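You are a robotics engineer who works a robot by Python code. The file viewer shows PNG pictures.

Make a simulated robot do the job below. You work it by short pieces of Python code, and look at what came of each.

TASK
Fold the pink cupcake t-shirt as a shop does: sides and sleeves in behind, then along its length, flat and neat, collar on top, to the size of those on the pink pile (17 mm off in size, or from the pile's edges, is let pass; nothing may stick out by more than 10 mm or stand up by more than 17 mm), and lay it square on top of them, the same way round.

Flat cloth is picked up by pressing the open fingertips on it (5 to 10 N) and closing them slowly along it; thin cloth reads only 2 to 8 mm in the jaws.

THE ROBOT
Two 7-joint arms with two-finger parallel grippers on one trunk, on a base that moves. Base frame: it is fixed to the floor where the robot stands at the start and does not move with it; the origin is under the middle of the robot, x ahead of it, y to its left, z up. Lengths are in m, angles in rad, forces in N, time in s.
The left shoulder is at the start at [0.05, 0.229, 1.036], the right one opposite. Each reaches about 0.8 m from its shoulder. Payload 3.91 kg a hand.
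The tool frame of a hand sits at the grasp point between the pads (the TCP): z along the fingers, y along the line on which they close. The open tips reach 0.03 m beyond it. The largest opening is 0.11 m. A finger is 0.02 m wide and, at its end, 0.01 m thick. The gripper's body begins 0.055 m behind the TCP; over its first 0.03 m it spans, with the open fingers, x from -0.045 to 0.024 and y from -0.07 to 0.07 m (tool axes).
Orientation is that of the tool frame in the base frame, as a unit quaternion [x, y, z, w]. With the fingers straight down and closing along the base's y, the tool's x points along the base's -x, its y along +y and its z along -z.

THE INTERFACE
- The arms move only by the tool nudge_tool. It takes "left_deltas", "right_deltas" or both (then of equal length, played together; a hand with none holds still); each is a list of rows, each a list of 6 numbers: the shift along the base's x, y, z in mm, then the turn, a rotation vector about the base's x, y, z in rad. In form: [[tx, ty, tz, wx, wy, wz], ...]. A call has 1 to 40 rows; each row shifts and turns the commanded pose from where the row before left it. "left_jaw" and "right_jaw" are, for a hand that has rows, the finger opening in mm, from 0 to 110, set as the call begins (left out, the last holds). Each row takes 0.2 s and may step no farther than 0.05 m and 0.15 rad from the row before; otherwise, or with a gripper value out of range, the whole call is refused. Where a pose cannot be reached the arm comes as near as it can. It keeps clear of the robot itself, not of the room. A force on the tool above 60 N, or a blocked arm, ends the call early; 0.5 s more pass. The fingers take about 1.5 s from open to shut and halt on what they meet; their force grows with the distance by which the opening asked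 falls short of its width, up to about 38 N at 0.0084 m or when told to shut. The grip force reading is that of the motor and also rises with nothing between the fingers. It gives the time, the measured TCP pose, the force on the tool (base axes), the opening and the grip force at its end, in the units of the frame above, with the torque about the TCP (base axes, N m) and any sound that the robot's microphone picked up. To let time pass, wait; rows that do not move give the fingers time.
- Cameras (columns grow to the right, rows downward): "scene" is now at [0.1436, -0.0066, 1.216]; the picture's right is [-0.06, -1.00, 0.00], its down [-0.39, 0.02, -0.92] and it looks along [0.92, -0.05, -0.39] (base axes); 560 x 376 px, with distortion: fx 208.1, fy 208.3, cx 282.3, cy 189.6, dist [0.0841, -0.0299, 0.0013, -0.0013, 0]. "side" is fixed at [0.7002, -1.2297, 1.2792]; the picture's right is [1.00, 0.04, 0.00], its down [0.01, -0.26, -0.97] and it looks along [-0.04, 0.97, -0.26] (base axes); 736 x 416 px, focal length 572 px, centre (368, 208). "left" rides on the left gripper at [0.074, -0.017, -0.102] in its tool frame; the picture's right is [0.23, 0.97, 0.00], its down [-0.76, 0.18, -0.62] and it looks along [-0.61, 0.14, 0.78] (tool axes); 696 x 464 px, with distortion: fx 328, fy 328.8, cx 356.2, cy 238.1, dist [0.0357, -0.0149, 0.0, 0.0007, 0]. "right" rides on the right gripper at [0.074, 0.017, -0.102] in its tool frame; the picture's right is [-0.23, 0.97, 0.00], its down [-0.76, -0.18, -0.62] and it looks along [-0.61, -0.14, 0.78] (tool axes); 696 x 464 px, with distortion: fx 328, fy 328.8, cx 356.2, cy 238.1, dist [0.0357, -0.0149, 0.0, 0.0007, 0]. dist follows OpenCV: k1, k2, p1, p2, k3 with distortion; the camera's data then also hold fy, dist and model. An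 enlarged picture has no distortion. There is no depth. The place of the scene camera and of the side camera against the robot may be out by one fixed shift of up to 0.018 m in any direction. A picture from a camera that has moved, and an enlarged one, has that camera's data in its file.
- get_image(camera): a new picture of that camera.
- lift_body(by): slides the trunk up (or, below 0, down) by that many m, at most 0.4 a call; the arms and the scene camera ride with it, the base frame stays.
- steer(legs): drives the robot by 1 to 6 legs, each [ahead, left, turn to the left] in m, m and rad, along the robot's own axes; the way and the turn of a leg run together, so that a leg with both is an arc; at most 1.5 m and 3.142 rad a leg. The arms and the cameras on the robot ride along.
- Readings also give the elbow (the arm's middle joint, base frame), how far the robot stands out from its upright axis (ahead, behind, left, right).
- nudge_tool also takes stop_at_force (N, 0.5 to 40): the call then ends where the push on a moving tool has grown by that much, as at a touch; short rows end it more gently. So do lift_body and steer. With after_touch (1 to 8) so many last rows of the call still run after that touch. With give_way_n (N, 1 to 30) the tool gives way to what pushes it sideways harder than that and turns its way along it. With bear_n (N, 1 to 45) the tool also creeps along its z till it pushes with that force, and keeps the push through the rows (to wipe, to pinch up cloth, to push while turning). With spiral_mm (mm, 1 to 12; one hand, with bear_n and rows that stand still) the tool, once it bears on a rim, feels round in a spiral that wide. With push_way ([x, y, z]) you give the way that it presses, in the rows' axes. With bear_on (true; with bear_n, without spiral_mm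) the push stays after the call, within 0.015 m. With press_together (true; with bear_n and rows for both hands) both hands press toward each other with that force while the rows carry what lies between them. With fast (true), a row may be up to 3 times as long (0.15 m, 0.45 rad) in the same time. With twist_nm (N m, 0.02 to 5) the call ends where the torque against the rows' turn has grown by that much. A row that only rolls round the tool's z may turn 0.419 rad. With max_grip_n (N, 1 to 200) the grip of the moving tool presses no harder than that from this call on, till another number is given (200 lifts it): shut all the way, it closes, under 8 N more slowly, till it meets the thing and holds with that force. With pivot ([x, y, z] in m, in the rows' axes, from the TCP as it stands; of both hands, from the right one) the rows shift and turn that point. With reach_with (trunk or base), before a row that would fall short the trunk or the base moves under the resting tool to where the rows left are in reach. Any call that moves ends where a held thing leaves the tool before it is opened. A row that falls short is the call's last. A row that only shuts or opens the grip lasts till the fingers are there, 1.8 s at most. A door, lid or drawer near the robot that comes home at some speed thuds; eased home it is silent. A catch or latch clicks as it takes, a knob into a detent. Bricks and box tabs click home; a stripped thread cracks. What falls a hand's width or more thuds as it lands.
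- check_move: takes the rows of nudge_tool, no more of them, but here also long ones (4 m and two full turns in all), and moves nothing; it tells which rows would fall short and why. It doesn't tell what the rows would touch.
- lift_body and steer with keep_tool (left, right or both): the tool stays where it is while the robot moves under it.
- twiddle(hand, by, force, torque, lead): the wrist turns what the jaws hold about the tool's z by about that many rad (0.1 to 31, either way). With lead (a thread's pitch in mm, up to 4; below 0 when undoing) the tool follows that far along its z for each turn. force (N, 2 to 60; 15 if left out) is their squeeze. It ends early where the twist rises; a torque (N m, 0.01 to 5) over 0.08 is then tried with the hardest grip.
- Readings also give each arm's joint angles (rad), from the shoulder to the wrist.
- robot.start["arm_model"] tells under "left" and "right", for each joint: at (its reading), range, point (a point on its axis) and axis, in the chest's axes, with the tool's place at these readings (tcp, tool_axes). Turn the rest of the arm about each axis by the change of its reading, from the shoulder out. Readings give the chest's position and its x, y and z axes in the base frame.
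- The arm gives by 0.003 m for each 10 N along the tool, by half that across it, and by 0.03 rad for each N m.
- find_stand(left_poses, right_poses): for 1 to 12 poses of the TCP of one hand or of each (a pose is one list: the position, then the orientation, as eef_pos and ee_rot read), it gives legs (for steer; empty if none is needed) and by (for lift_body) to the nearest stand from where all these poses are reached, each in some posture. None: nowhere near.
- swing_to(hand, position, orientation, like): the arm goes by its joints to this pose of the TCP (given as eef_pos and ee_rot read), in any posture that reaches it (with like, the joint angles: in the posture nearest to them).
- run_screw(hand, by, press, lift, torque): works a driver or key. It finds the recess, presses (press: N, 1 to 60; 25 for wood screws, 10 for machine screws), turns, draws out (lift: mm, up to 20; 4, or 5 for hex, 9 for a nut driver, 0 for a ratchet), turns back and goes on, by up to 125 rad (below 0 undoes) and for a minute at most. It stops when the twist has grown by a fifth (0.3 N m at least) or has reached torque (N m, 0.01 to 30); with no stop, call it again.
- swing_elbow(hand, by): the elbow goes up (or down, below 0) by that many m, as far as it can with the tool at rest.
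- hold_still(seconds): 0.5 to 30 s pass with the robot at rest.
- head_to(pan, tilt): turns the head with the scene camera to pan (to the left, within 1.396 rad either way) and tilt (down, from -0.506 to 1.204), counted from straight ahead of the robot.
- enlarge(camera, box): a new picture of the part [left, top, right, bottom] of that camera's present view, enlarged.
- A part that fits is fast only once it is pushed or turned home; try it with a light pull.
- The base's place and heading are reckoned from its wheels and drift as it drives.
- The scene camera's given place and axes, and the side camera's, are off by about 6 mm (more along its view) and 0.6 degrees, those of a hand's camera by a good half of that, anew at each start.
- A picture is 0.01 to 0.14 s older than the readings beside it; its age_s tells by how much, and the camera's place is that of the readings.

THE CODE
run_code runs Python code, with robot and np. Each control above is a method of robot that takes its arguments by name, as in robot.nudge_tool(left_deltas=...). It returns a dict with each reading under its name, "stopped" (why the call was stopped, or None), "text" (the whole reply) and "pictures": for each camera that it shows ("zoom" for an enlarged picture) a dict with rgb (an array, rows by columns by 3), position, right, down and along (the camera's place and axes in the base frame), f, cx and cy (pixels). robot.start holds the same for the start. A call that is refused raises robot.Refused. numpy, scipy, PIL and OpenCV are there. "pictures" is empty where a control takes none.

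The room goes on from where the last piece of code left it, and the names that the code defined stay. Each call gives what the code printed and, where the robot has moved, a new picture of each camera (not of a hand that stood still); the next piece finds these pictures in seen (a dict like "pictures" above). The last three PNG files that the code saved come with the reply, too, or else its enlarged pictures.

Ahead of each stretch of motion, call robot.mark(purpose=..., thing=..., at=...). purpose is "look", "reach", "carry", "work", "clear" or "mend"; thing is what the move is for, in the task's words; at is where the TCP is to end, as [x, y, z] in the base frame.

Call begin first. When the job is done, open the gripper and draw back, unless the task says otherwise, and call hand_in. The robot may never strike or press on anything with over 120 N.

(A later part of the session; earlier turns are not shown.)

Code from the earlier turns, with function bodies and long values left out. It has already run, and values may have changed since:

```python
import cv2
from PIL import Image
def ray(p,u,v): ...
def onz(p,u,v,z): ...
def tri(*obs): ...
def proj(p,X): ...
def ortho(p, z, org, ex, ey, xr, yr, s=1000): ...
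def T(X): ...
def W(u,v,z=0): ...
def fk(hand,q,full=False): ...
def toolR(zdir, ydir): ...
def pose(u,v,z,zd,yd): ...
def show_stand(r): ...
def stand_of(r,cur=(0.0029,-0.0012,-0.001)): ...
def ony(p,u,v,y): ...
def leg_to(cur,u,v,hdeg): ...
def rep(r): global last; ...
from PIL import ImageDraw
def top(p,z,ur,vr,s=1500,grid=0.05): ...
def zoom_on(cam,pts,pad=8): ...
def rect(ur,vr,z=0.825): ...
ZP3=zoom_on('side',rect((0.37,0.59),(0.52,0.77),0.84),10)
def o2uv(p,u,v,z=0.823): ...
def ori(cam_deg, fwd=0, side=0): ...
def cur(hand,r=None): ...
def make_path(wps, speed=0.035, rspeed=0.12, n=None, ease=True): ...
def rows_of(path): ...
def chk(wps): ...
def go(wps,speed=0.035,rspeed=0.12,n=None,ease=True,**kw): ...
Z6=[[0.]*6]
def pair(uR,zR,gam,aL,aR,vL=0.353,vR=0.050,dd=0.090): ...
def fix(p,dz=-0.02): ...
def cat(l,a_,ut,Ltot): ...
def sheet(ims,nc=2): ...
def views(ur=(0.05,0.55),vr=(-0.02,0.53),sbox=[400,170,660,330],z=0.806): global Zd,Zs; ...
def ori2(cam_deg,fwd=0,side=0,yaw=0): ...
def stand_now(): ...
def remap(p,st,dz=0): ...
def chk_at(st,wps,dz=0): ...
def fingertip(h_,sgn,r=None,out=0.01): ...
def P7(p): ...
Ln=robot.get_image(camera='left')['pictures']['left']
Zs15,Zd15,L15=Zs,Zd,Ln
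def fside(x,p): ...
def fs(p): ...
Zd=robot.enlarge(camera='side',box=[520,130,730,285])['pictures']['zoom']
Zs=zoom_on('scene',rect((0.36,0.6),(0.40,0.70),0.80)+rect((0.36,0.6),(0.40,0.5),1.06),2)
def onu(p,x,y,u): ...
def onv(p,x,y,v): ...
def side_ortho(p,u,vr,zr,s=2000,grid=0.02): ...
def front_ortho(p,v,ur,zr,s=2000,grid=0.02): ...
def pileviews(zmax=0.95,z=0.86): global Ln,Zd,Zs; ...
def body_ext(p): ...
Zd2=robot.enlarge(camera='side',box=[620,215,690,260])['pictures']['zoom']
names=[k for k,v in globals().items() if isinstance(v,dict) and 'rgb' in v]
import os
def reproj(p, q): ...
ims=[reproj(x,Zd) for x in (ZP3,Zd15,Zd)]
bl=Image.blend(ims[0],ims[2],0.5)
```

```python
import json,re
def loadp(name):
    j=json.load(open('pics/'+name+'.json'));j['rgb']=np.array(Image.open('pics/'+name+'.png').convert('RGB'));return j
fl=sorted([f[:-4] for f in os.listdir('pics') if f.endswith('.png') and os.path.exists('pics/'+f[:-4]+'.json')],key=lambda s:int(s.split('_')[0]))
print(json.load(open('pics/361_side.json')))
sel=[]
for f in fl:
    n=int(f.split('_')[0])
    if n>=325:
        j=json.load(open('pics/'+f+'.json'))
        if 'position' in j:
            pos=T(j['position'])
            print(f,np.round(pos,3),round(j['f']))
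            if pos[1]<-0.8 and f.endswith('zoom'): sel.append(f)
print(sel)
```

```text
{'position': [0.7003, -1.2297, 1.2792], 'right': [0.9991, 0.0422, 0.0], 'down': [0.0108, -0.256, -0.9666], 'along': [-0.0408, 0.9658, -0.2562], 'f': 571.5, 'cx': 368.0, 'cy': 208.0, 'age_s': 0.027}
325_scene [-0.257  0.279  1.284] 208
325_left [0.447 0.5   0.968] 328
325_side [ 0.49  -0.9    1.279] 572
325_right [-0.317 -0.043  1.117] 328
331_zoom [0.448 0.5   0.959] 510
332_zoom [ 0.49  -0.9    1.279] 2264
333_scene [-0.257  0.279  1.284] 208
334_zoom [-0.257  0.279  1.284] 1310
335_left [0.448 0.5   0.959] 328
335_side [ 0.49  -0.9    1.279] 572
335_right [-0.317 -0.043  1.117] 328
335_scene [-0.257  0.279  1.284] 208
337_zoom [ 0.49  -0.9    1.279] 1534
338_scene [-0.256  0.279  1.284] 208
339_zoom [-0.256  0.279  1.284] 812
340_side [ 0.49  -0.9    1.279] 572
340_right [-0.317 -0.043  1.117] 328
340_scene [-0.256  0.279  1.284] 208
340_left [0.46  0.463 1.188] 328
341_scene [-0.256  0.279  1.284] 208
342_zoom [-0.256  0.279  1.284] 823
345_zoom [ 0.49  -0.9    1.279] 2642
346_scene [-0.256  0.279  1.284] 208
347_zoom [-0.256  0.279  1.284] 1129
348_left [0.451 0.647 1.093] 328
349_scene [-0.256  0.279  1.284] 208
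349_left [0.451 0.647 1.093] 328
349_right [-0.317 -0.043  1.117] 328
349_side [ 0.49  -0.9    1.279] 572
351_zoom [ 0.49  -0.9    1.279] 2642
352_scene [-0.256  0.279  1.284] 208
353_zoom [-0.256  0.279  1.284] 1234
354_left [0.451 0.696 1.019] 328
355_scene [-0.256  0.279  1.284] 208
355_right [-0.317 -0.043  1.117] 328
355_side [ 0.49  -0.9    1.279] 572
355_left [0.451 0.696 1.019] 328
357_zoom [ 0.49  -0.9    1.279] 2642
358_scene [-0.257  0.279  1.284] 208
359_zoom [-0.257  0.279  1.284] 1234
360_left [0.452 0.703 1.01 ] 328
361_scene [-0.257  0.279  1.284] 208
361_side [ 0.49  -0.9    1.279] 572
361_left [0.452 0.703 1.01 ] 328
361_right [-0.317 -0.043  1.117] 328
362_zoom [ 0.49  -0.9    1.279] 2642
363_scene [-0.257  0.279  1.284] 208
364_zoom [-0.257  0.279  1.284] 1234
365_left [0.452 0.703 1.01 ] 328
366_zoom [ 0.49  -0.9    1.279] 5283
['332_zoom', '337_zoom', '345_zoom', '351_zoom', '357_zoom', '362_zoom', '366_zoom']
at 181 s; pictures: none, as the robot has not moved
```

```python
ims=[reproj(ZP3,Zd)]+[reproj(loadp(f),Zd) for f in ('337_zoom','340_side','345_zoom','351_zoom','357_zoom')]
for I in ims:
    d=ImageDraw.Draw(I,'RGBA');d.line([(0,354),(736,354)],fill=(255,255,0,120));d.line([(0,305),(736,305)],fill=(255,255,0,120))
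sheet(ims).save('a.png')
ims=[top(loadp(f),0.835,(0.34,0.60),(0.50,0.86),s=1800,grid=0.02) for f in ('340_left','348_left','354_left','365_left')]
sheet(ims).save('b.png')
```

```text
at 181 s; pictures: a.png, b.png
```

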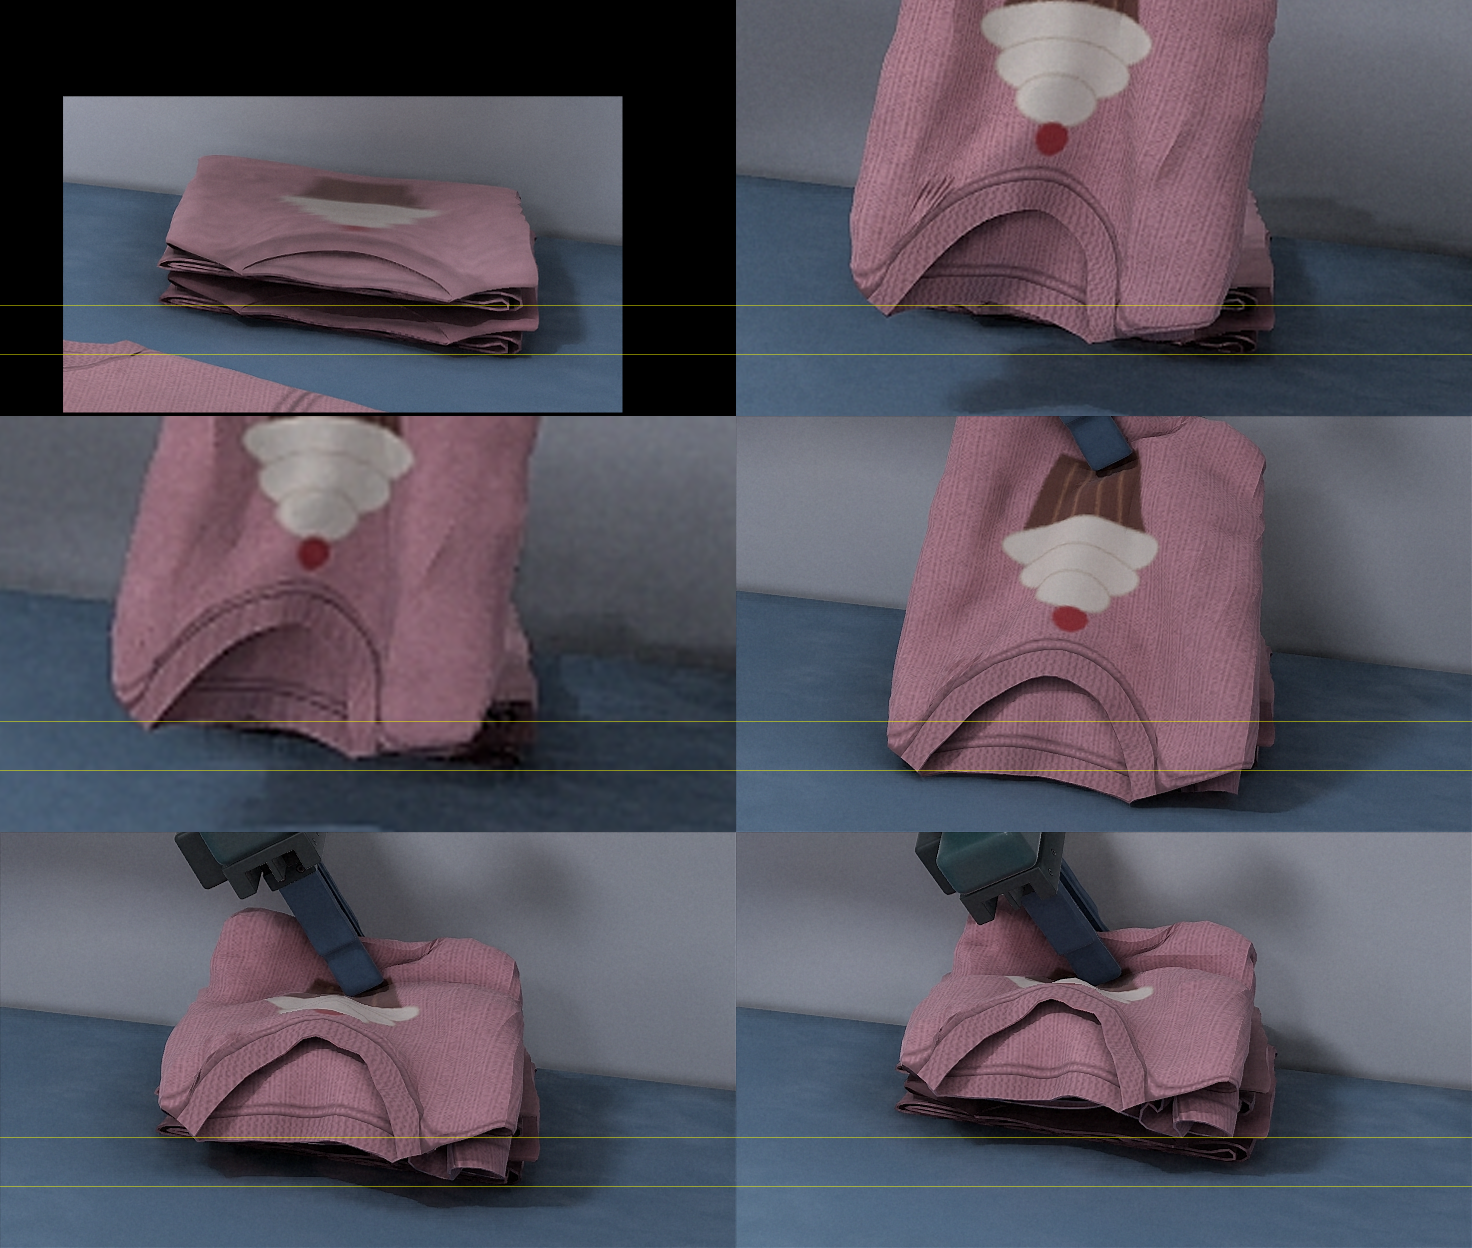

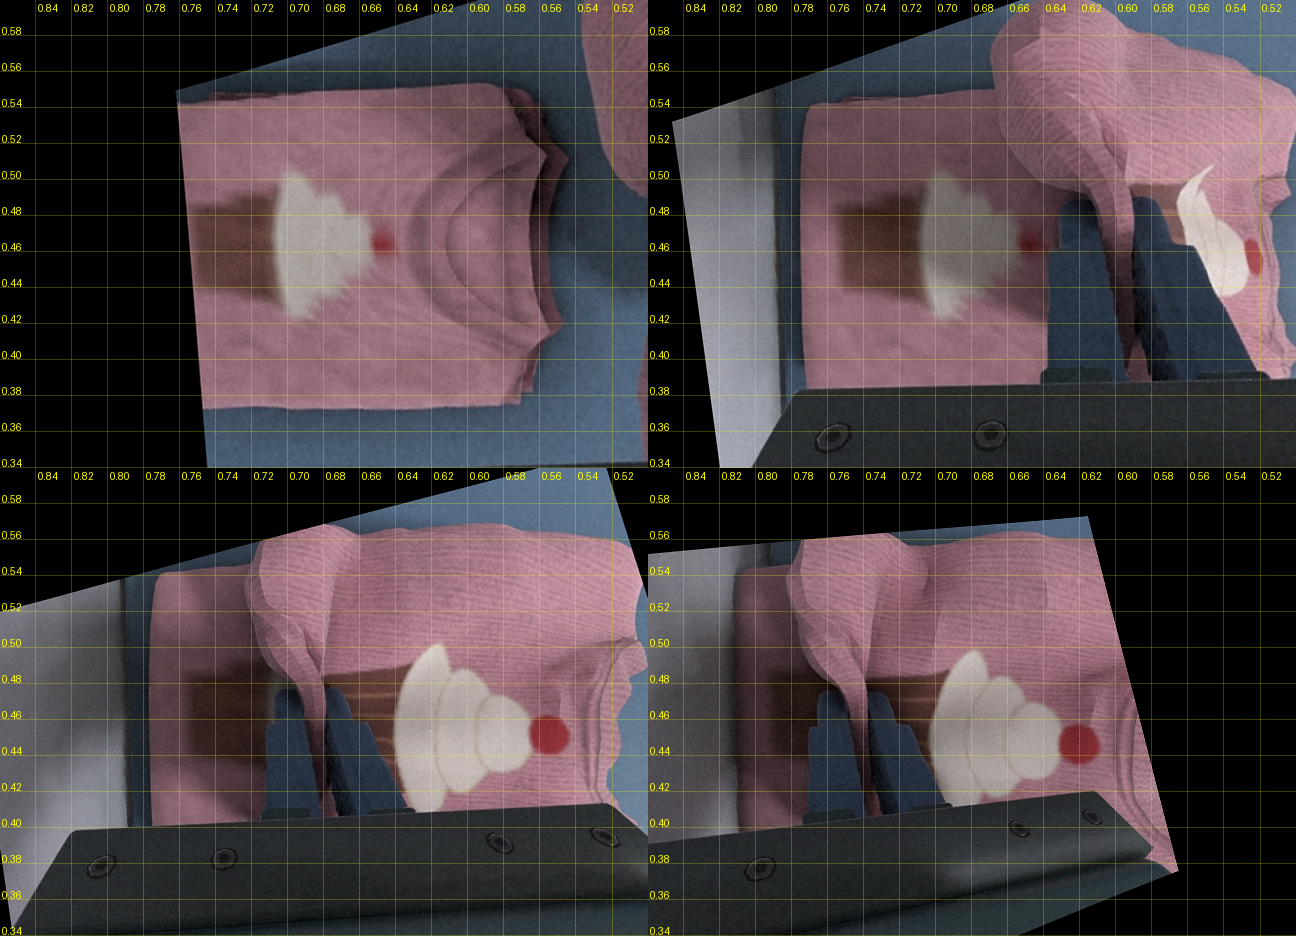

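```python
rep(last)
print(open('printed.txt').read()[-500:])
Zl=robot.enlarge(camera='left',box=[200,0,380,120])['pictures']['zoom']
Image.fromarray(Zl['rgb']).resize((1392,928),Image.LANCZOS).save('a.png')
a=loadp('348_left');b=loadp('354_left');c=Ln
ims=[top(x,0.835,(0.40,0.56),(0.72,0.84),s=4000,grid=0.01) for x in (a,b,c)]
sheet(ims,3).save('b.png')
```

```text
stopped None t 180.7 base [-0.3755  0.2769] -44.5 chest z 1.1366
left [0.4464 0.7288 0.8868] z [ 0.55  0.3  -0.78] y [ 0.03 -0.94 -0.34] F [ 0.6 -0.5  0. ] w 0.0075 16.9 q [ 1.21  1.49 -1.75  0.57 -1.43  0.63 -0.09]
right [-0.3228 -0.1274  1.0239] z [ 0.08 -0.09 -0.99] y [1.   0.04 0.08] F [ 0.1  0.1 -0.2] w 0.0604 0.1 q [ 2.17  1.21 -1.9   2.39 -1.38  1.54 -1.24]

at 181 s; pictures: a.png, b.png
```

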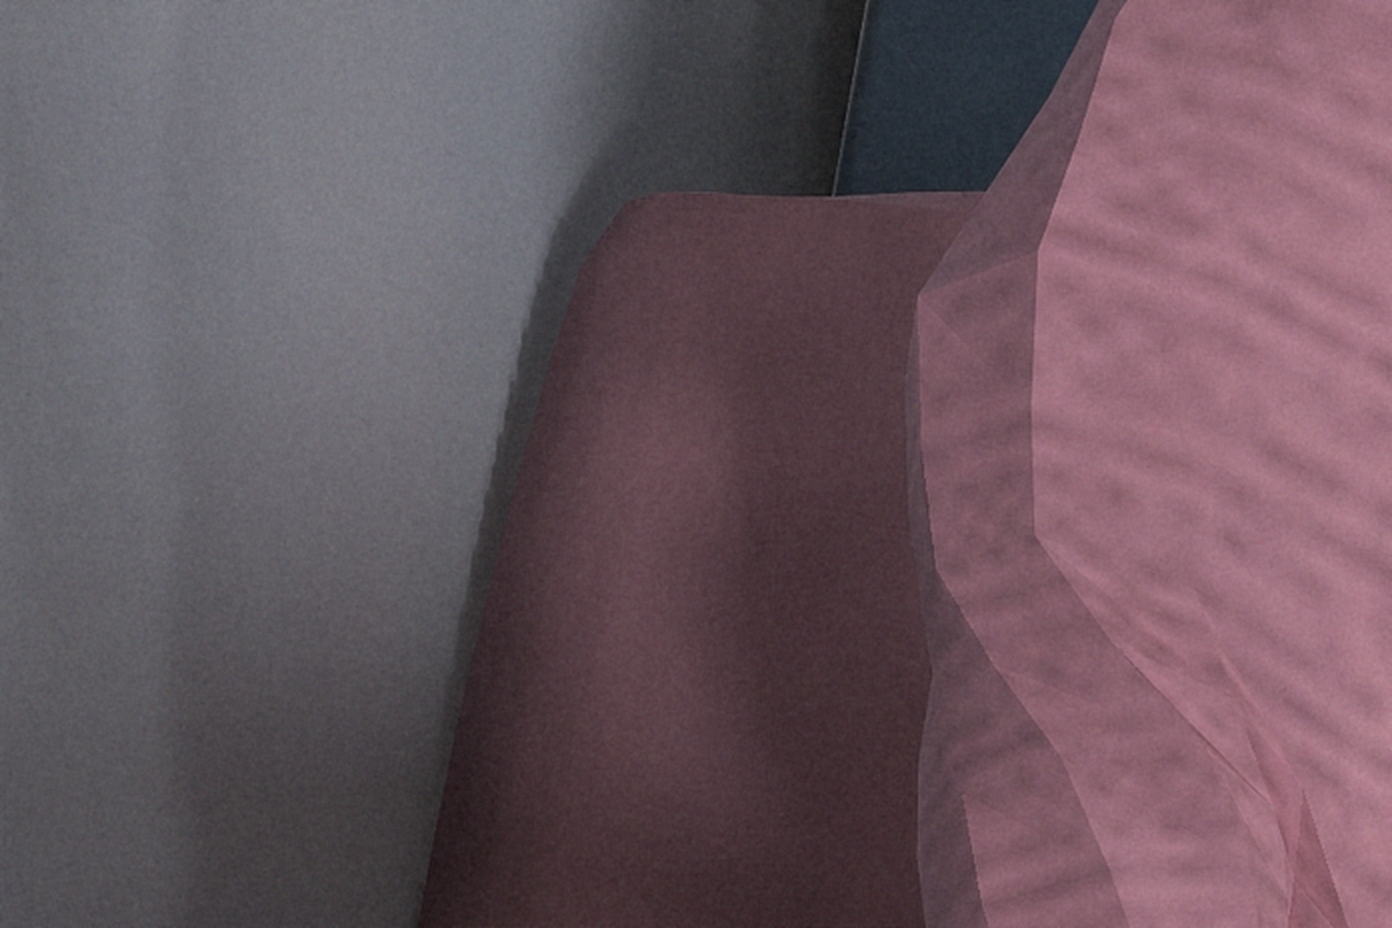

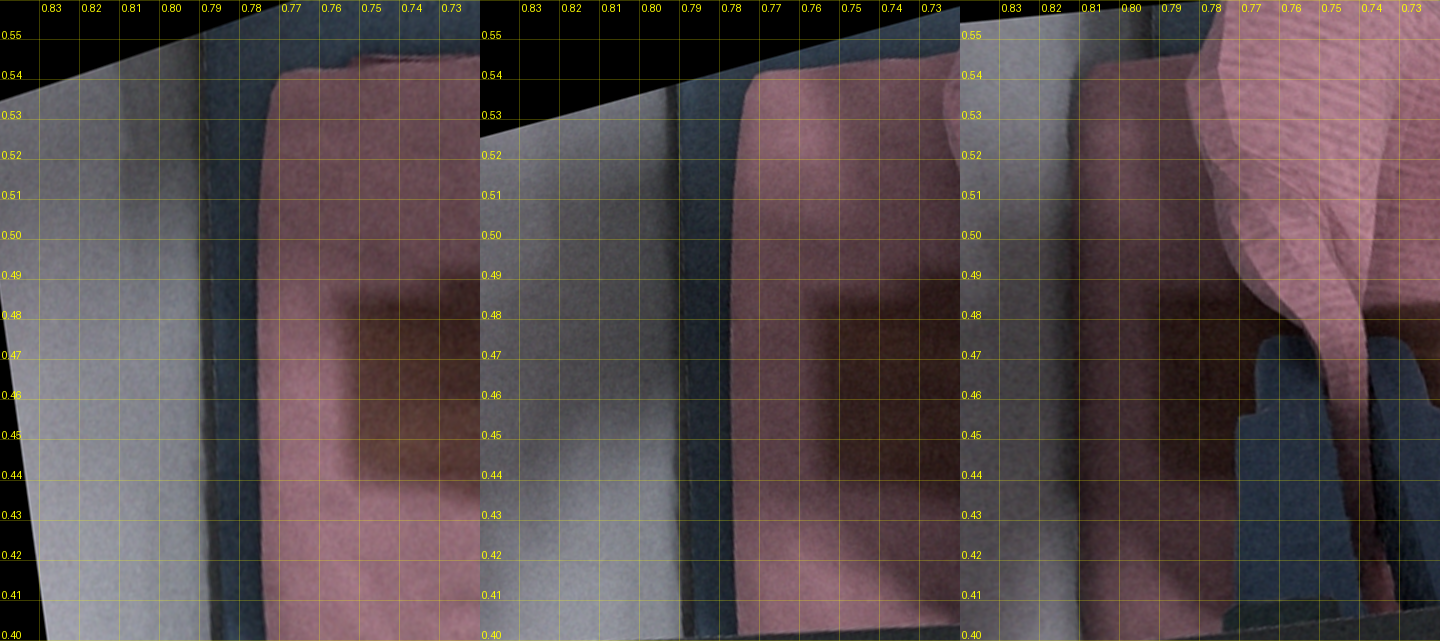

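```python
S=fix(Zs);D=fs(Zd)
for nm,a,b in (('near tip',(372,226),(197,262)),('far tip',(419,155),(387,278)),('far shoulder',(413,99),(503,247)),('neck apex',(333,116),(315,167))):
    x,e=tri((S,*a),(D,*b));print(nm,np.round(T(x),4),np.round(e,4))
x,e=tri((S,267,116),(Ln,601.5,279));print('cherry',np.round(T(x),4),e)
# the pile's own collar tips at the start, in the side camera
print(Zd['cx'],Zd['cy'],Zd['f'])
for nm,b in (('pile near tip',(243,270)),('pile far tip',(451,301))):
    for z in (0.825,0.83,0.835): print(nm,z,np.round(T(onz(D,*b,z)),4))
for s_ in (30,34,38,42):
  for al in (28,34):
    for yaw in (0,2):
      print(s_,al,yaw,body_ext(((0.463,0.783,0.88),ori2(0,al,s_,yaw))))
r=chk({'left':[cur('left'),((0.463,0.76,0.88),ori2(0,34,30,2)),((0.463,0.783,0.882),ori2(0,34,38,2)),((0.463,0.783,0.85),ori2(0,34,36,2))]})
```

```text
near tip [0.3943 0.5483 0.8371] [0.0002 0.0002]
far tip [0.4864 0.5452 0.8414] [0.0009 0.0009]
far shoulder [0.5381 0.565  0.8586] [0.0021 0.0021]
neck apex [0.4456 0.5885 0.8859] [0.0004 0.0004]
cherry [0.4489 0.6393 0.8775] [np.float64(0.0014687367741741384), np.float64(0.0014687367741740116)]
-843.0 129.4 2641.5
pile near tip 0.825 [0.4159 0.5854 0.825 ]
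pile near tip 0.83 [0.4166 0.5686 0.83  ]
pile near tip 0.835 [0.4173 0.5517 0.835 ]
pile far tip 0.825 [0.5186 0.5758 0.825 ]
pile far tip 0.83 [0.5181 0.5591 0.83  ]
pile far tip 0.835 [0.5177 0.5423 0.835 ]
30 28 0 (np.float64(0.8157), np.float64(0.8974))
30 28 2 (np.float64(0.8134), np.float64(0.8974))
30 34 0 (np.float64(0.8191), np.float64(0.8914))
30 34 2 (np.float64(0.8167), np.float64(0.8914))
34 28 0 (np.float64(0.8092), np.float64(0.8907))
34 28 2 (np.float64(0.807), np.float64(0.8907))
34 34 0 (np.float64(0.8131), np.float64(0.885))
34 34 2 (np.float64(0.8106), np.float64(0.885))
38 28 0 (np.float64(0.8026), np.float64(0.884))
38 28 2 (np.float64(0.8004), np.float64(0.884))
38 34 0 (np.float64(0.8069), np.float64(0.8785))
38 34 2 (np.float64(0.8045), np.float64(0.8785))
42 28 0 (np.float64(0.7959), np.float64(0.8772))
42 28 2 (np.float64(0.7937), np.float64(0.8772))
42 34 0 (np.float64(0.8006), np.float64(0.872))
42 34 2 (np.float64(0.7981), np.float64(0.872))
every row is in reach
at 181 s; pictures: scene, side
```

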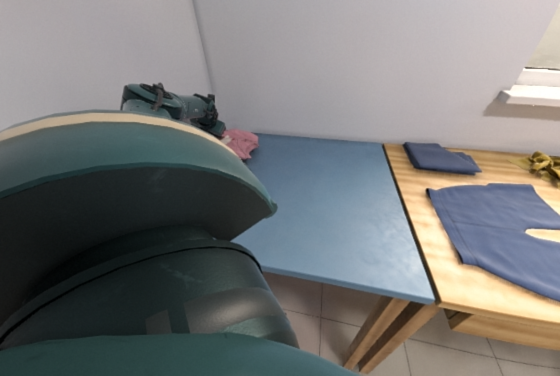

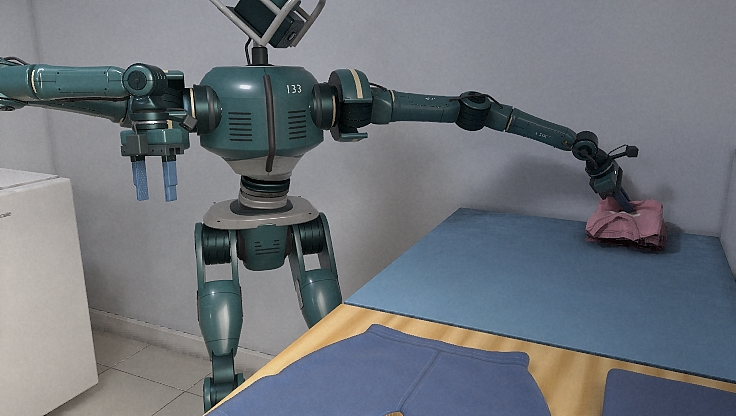

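```python
robot.mark(purpose='carry',thing='pink cupcake t-shirt',at=list(W(0.466,0.783,0.88)-ori2(0,32,37,2).apply([0,0,0.03])))
wp=[((0.464,0.758,0.877),ori2(0,33,29,2)),((0.466,0.783,0.880),ori2(0,32,37,2))]
print([body_ext(w) for w in wp])
r=go({'left':wp},speed=0.008,rspeed=0.06)
pileviews(0.90)
Image.fromarray(Zd['rgb']).save('a.png');Image.fromarray(Zs['rgb']).save('b.png');Image.fromarray(Ln['rgb']).save('c.png')
```

```text
[(np.float64(0.7926), np.float64(0.8911)), (np.float64(0.8047), np.float64(0.882))]
rows 9 max step 6.2 0.047
stopped None t 183.0 base [-0.3755  0.2769] -44.5 chest z 1.1366
left [0.4504 0.7677 0.8999] z [ 0.51  0.53 -0.67] y [ 0.03 -0.79 -0.61] F [ 0.6 -0.3 -0.6] w 0.0074 16.3 q [ 1.19  1.4  -1.8   0.43 -1.72  0.64  0.  ]
right [-0.3228 -0.1274  1.0239] z [ 0.08 -0.09 -0.99] y [1.   0.04 0.08] F [ 0.1  0.3 -0.2] w 0.0604 0.0 q [ 2.17  1.21 -1.9   2.39 -1.38  1.54 -1.24]
 tip left [0.4658 0.7837 0.8797] aim [0.466 0.783 0.88 ]
["left joints allow a turn about the tool's z of: [2.967, -2.967]", 'stops so far: 1']
at 183 s; pictures: scene, left, side, a.png, b.png, c.png
```

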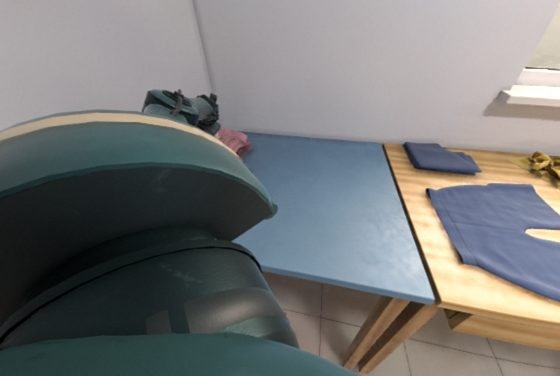

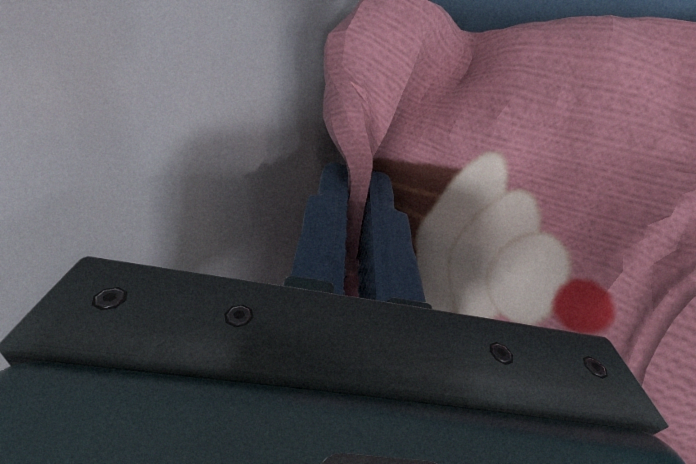

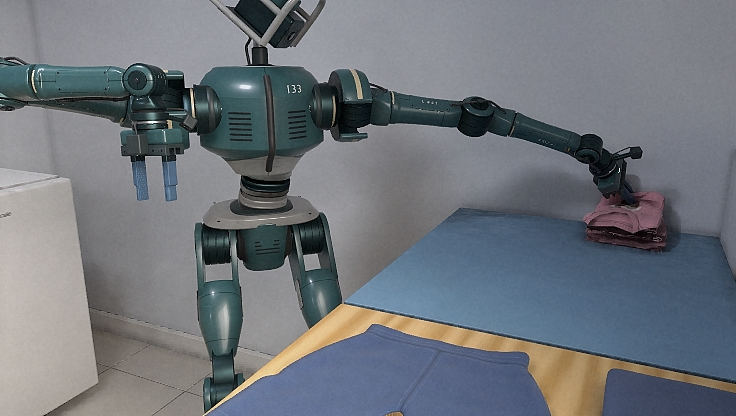

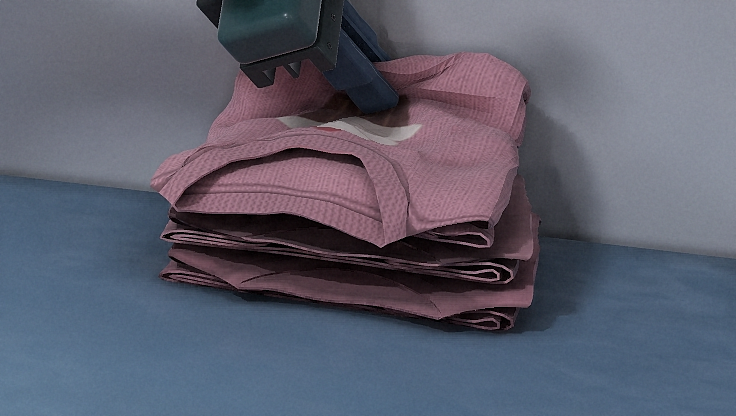

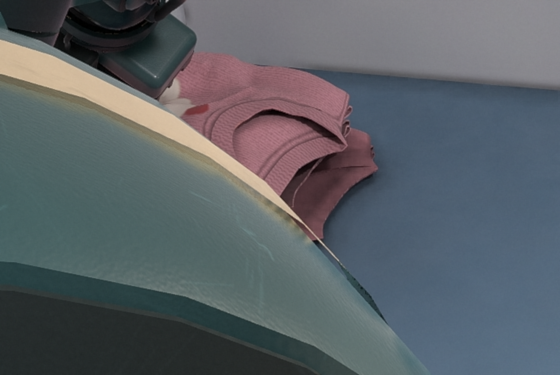

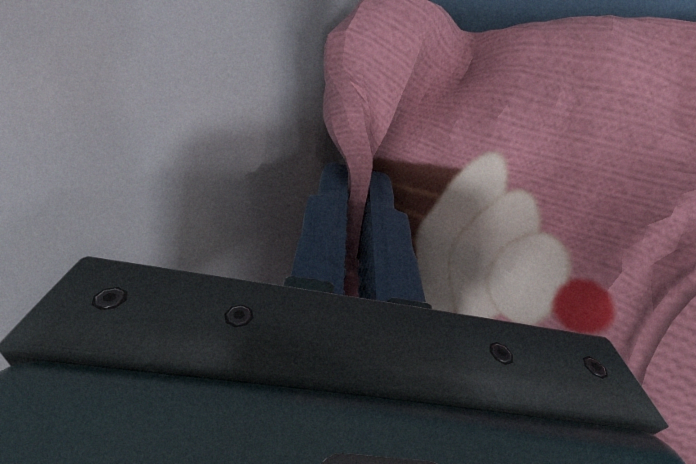

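```python
Zd2=robot.enlarge(camera='side',box=[578,195,678,255])['pictures']['zoom']
Zs2=zoom_on('scene',rect((0.36,0.57),(0.57,0.68),0.80)+rect((0.36,0.56),(0.57,0.68),0.89),1)
def big(p,name,k=2):
    h,w=p['rgb'].shape[:2];Image.fromarray(p['rgb']).resize((w*k,h*k),Image.LANCZOS).save(name)
big(Zd2,'a.png');big(Zs2,'b.png')
```

```text
at 186 s; pictures: a.png, b.png
```

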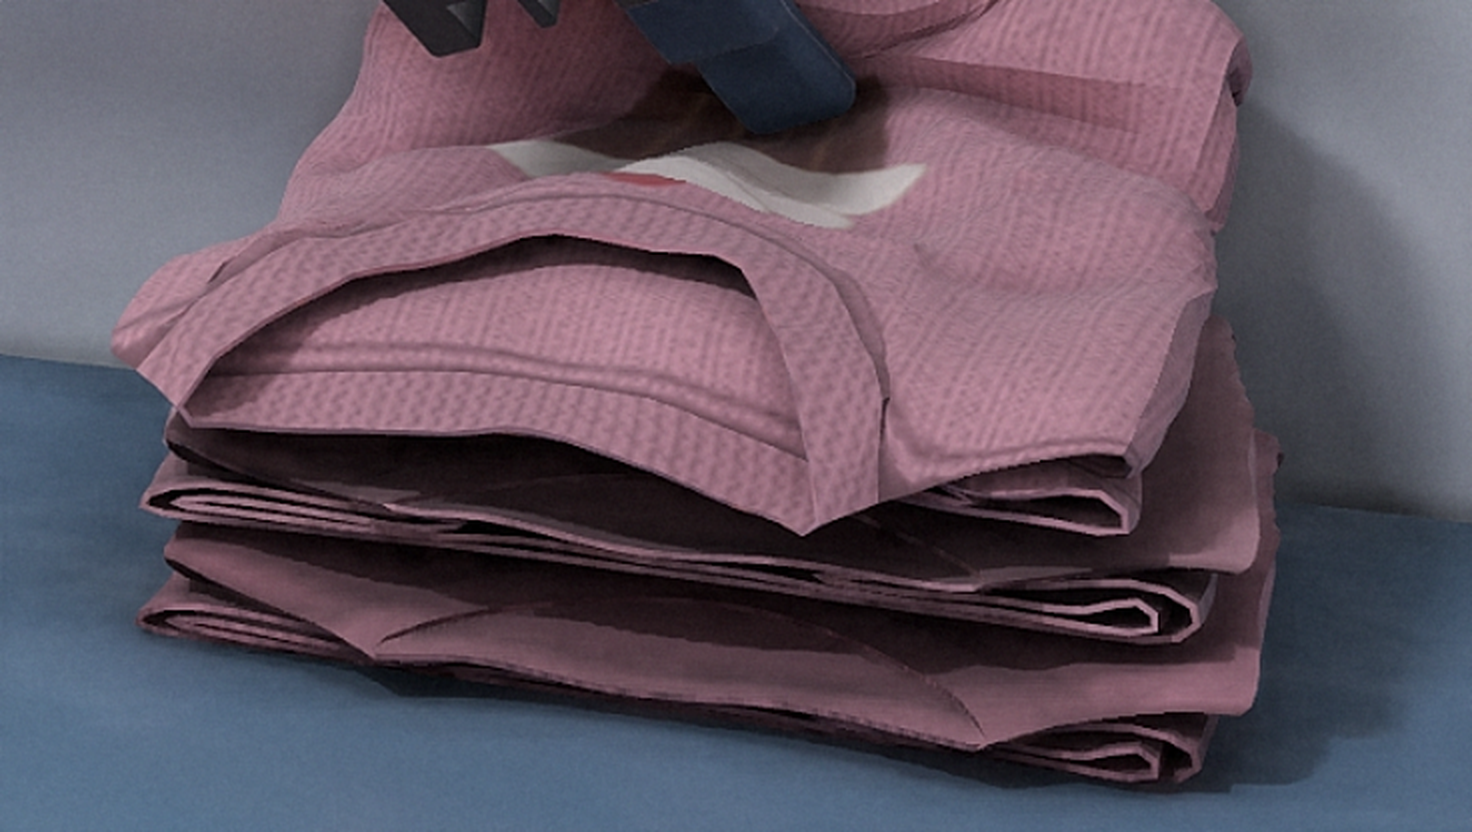

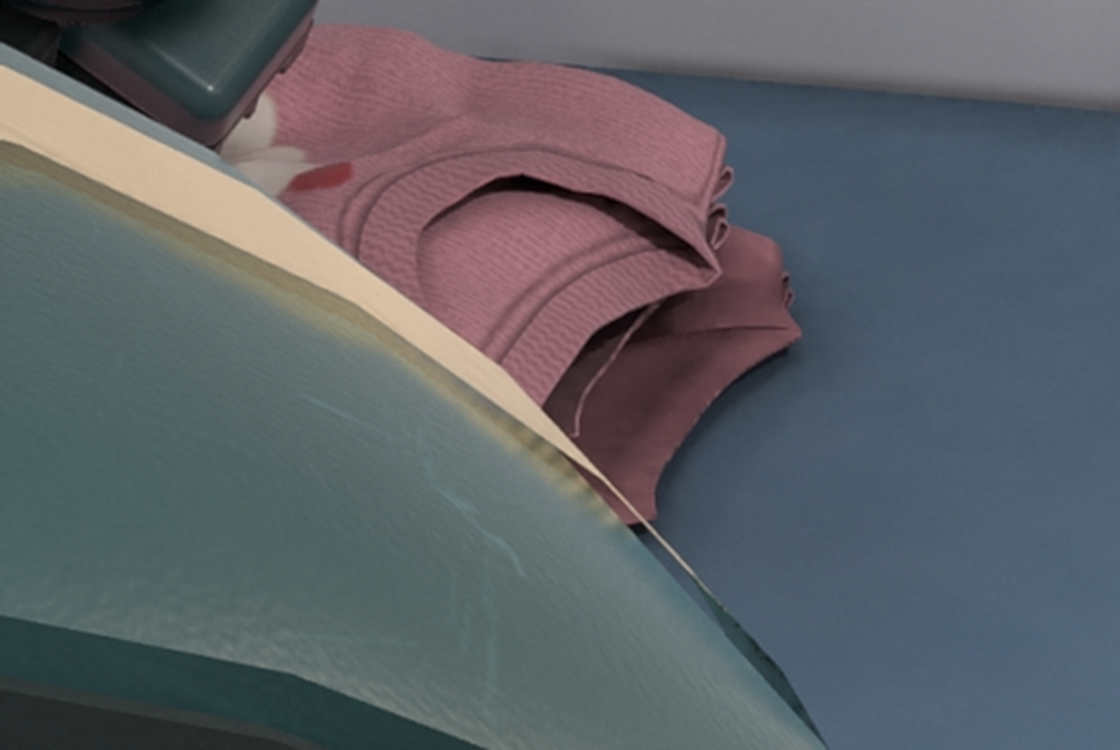

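```python
S=fix(Zs2);D=fs(Zd2)
for nm,a,b in (('far tip',(720,272),(805,535)),('pile far tip',(802,336),(975,588)),('pile near tip',(655,518),(385,507)),('far shoulder',(722,135),(1130,452)),('hem far',(732,178),(1128,530)),('pile far shoulder',(775,240),(1255,570)),('neck apex',(520,175),(560,236)),('cherry',(322,177),(645,180))):
    x,e=tri((S,a[0]/2,a[1]/2),(D,b[0]/2,b[1]/2));print(nm,np.round(T(x),4),np.round(e,4))
for v in (0.60,0.615,0.63): print('near tip',np.round(T(onv(D,187/2,420/2,v)),4),'near sh',np.round(T(onv(D,112/2,340/2,v)),4),'pile near',np.round(T(onv(D,140/2,505/2,v)),4))
top(Ln,0.87,(0.36,0.60),(0.60,0.84),s=3000,grid=0.02).save('a.png')
```

```text
far tip [0.4828 0.5971 0.8435] [0.0001 0.0001]
pile far tip [0.5053 0.5856 0.8283] [0.0132 0.0132]
pile near tip [0.4073 0.591  0.829 ] [0.0131 0.0131]
far shoulder [0.5326 0.6131 0.8596] [0.0017 0.0017]
hem far [0.534  0.6122 0.8458] [0.0015 0.0015]
pile far shoulder [0.5502 0.6087 0.8315] [0.0127 0.0127]
neck apex [0.4371 0.6275 0.888 ] [0.002 0.002]
cherry [0.4474 0.6881 0.8811] [0.0027 0.0027]
near tip [-0.5272  0.6546  0.8507] near sh [-0.5403  0.6489  0.8643] pile near [-0.5332  0.652   0.8334]
near tip [-0.534   0.668   0.8466] near sh [-0.5473  0.6623  0.8603] pile near [-0.5401  0.6653  0.8291]
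near tip [-0.5408  0.6814  0.8424] near sh [-0.5542  0.6756  0.8563] pile near [-0.547   0.6787  0.8248]
at 186 s; pictures: a.png
```

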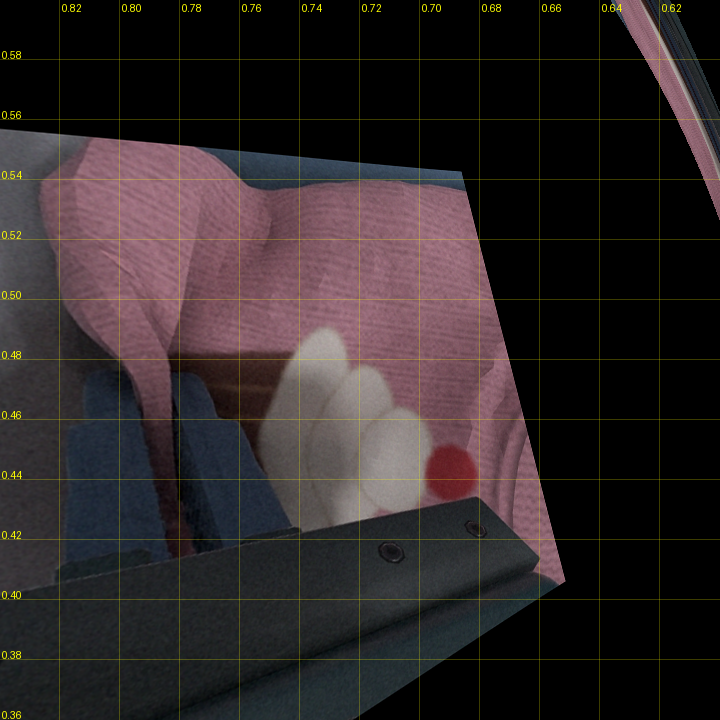

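```python
robot.mark(purpose='mend',thing='pink pile',at=list(W(0.466,0.748,0.85)-ori2(0,34,22,2).apply([0,0,0.03])))
r=go({'left':[((0.466,0.782,0.856),ori2(0,32,36,2))]},speed=0.008,rspeed=0.06)
p0,R0=cur('left')
r=robot.nudge_tool(left_deltas=[Z6]*5,bear_n=4,push_way=[0,0,-1]);rep(r);print(cur('left')[0])
p0,R0=cur('left')
r=go({'left':[((p0[0],p0[1]-0.016,p0[2]),ori2(0,33,29,2))]},speed=0.004,rspeed=0.04,bear_n=4,push_way=[0,0,-1])
pileviews(0.90)
I=Image.fromarray(Zd['rgb']);d=ImageDraw.Draw(I,'RGBA');d.line([(0,354),(736,354)],fill=(255,255,0,120));d.line([(0,330),(736,330)],fill=(0,255,255,120));I.save('a.png');Image.fromarray(Zs['rgb']).save('b.png')
```

```text
rows 5 max step 7.5 0.008
stopped None t 187.0 base [-0.3755  0.2769] -44.5 chest z 1.1366
left [0.4506 0.7663 0.8771] z [ 0.51  0.51 -0.69] y [ 0.03 -0.81 -0.59] F [1.  0.7 0.8] w 0.0074 16.2 q [ 1.04  1.3  -1.74  0.25 -1.51  0.6  -0.14]
right [-0.3228 -0.1274  1.0239] z [ 0.08 -0.09 -0.99] y [1.   0.04 0.08] F [0.1 0.2 0.2] w 0.0604 0.0 q [ 2.17  1.21 -1.9   2.39 -1.38  1.54 -1.24]
 tip left [0.4659 0.7817 0.8565] aim [0.466 0.782 0.856]
["left joints allow a turn about the tool's z of: [2.793, -3.316]", 'stops so far: 1']
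Traceback (most recent call last):
  File "code89", line 4, in <module>
    r=robot.nudge_tool(left_deltas=[Z6]*5,bear_n=4,push_way=[0,0,-1]);rep(r);print(cur('left')[0])
Refused: a row must be a list of 6 entries
at 187 s; pictures: scene, left, side
```

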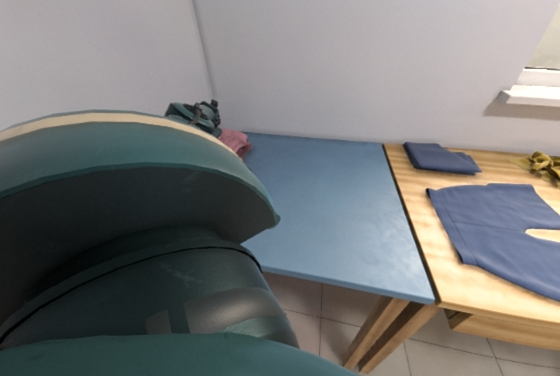

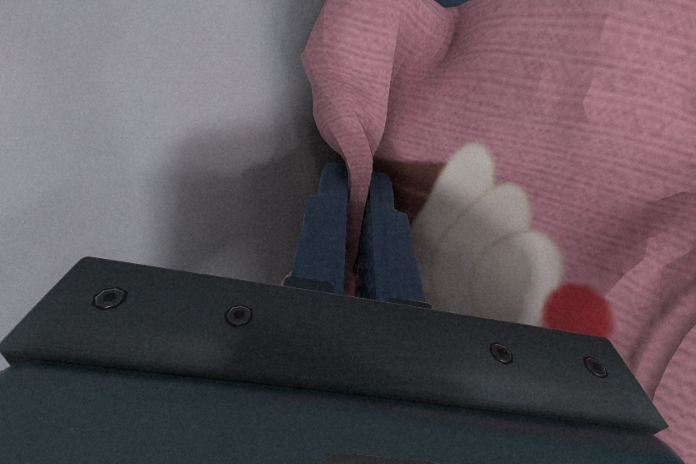

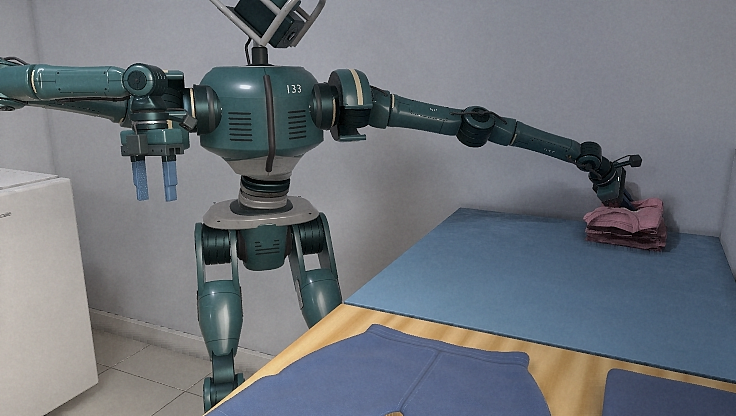

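```python
print(Z6)
ZR=[0.0]*6
r=robot.nudge_tool(left_deltas=[ZR]*5,bear_n=4,push_way=[0,0,-1]);rep(r);print(cur('left')[0])
p0,R0=cur('left')
r=go({'left':[((p0[0],p0[1]-0.016,p0[2]),ori2(0,33,29,2))]},speed=0.004,rspeed=0.04,bear_n=4,push_way=[0,0,-1])
pileviews(0.90)
def marks():
    I=Image.fromarray(Zd['rgb']);d=ImageDraw.Draw(I,'RGBA');d.line([(0,354),(736,354)],fill=(255,255,0,120));d.line([(0,330),(736,330)],fill=(0,255,255,120));I.save('a.png');Image.fromarray(Zs['rgb']).save('b.png')
marks()
```

```text
[[0.0, 0.0, 0.0, 0.0, 0.0, 0.0]]
stopped None t 188.4 base [-0.3755  0.2769] -44.5 chest z 1.1366
left [0.4501 0.7662 0.8726] z [ 0.51  0.51 -0.69] y [ 0.03 -0.81 -0.59] F [0.9 0.4 1. ] w 0.0074 16.1 q [ 1.02  1.28 -1.73  0.22 -1.48  0.59 -0.15]
right [-0.3229 -0.1273  1.0239] z [ 0.08 -0.09 -0.99] y [1.   0.04 0.08] F [ 0.1  0.  -0.2] w 0.0604 0.1 q [ 2.17  1.21 -1.9   2.39 -1.38  1.54 -1.24]
[0.4654 0.7816 0.852 ]
rows 7 max step 2.6 0.024
stopped None t 190.2 base [-0.3755  0.2769] -44.5 chest z 1.1366
left [0.4499 0.7533 0.8687] z [ 0.53  0.43 -0.73] y [ 0.03 -0.87 -0.49] F [0.6 1.6 1.5] w 0.0074 15.9 q [ 1.02  1.34 -1.68  0.32 -1.42  0.59 -0.16]
right [-0.3228 -0.1274  1.0239] z [ 0.08 -0.09 -0.99] y [1.   0.04 0.08] F [0.1 0.1 0. ] w 0.0604 0.0 q [ 2.17  1.21 -1.9   2.39 -1.38  1.54 -1.24]
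 tip left [0.4658 0.7661 0.8467] aim [0.4654 0.7656 0.852 ]
["left joints allow a turn about the tool's z of: [2.793, -3.142]", 'stops so far: 1']
at 190 s; pictures: scene, left, side, a.png, b.png
```

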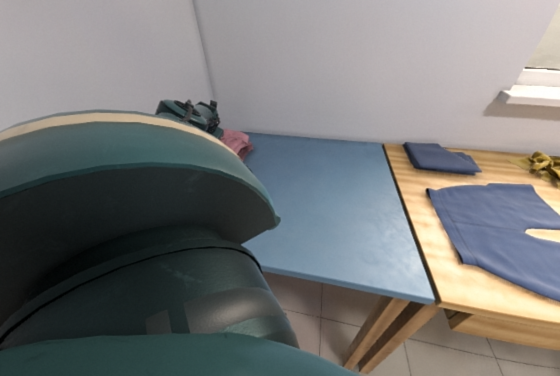

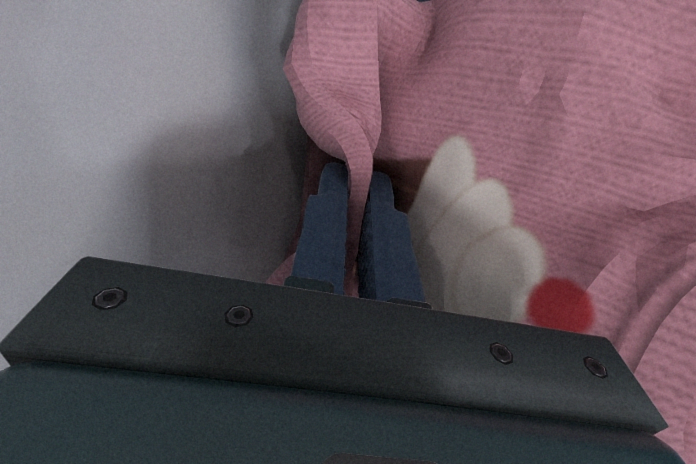

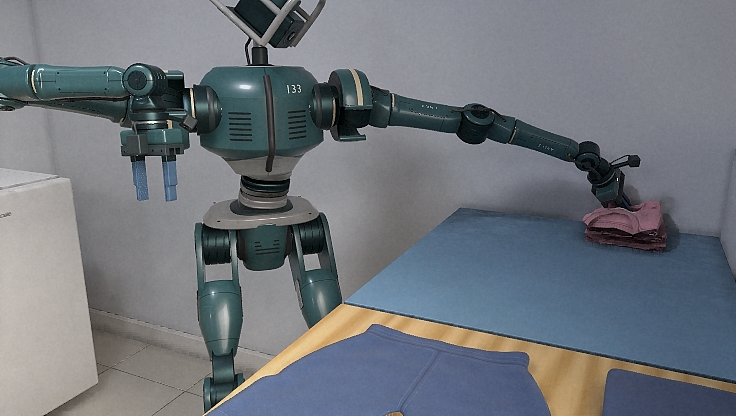

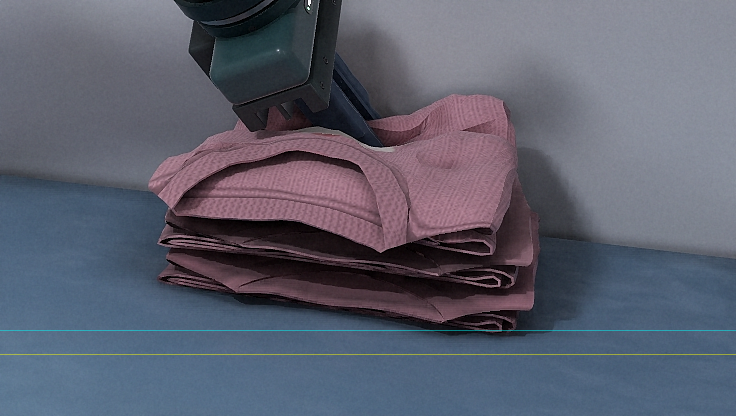

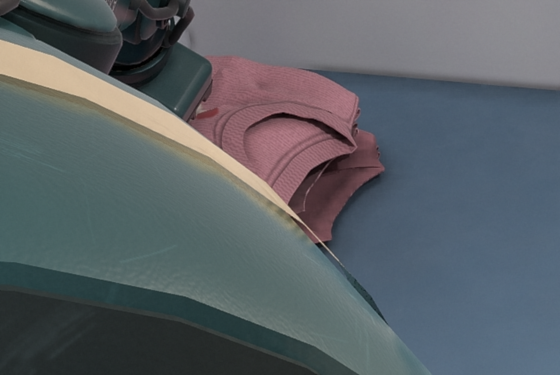

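```python
r=robot.nudge_tool(left_deltas=[ZR]*10,bear_n=5,push_way=[0,0,-1]);rep(r);print(cur('left')[0])
Zt=robot.enlarge(camera='side',box=[555,180,705,270])['pictures']['zoom']
p0,R0=cur('left')
if last['left_contact_force'][2]>3:
    r=go({'left':[((p0[0],p0[1]-0.014,p0[2]),ori2(0,33,24,2))]},speed=0.004,rspeed=0.04,bear_n=5,push_way=[0,0,-1])
pileviews(0.90);marks()
Image.fromarray(Zt['rgb']).save('c.png')
```

```text
stopped None t 192.4 base [-0.3755  0.2769] -44.5 chest z 1.1366
left [0.4497 0.7531 0.8631] z [ 0.53  0.43 -0.73] y [ 0.03 -0.87 -0.49] F [0.7 1.3 2.8] w 0.0074 16.2 q [ 1.    1.32 -1.67  0.3  -1.39  0.58 -0.18]
right [-0.3231 -0.1274  1.0239] z [ 0.08 -0.09 -0.99] y [1.   0.04 0.08] F [-0.1  0.3 -0.1] w 0.0604 0.2 q [ 2.17  1.21 -1.9   2.39 -1.38  1.54 -1.24]
[0.4655 0.766  0.8411]
at 192 s; pictures: scene, left, side, a.png, b.png, c.png
```

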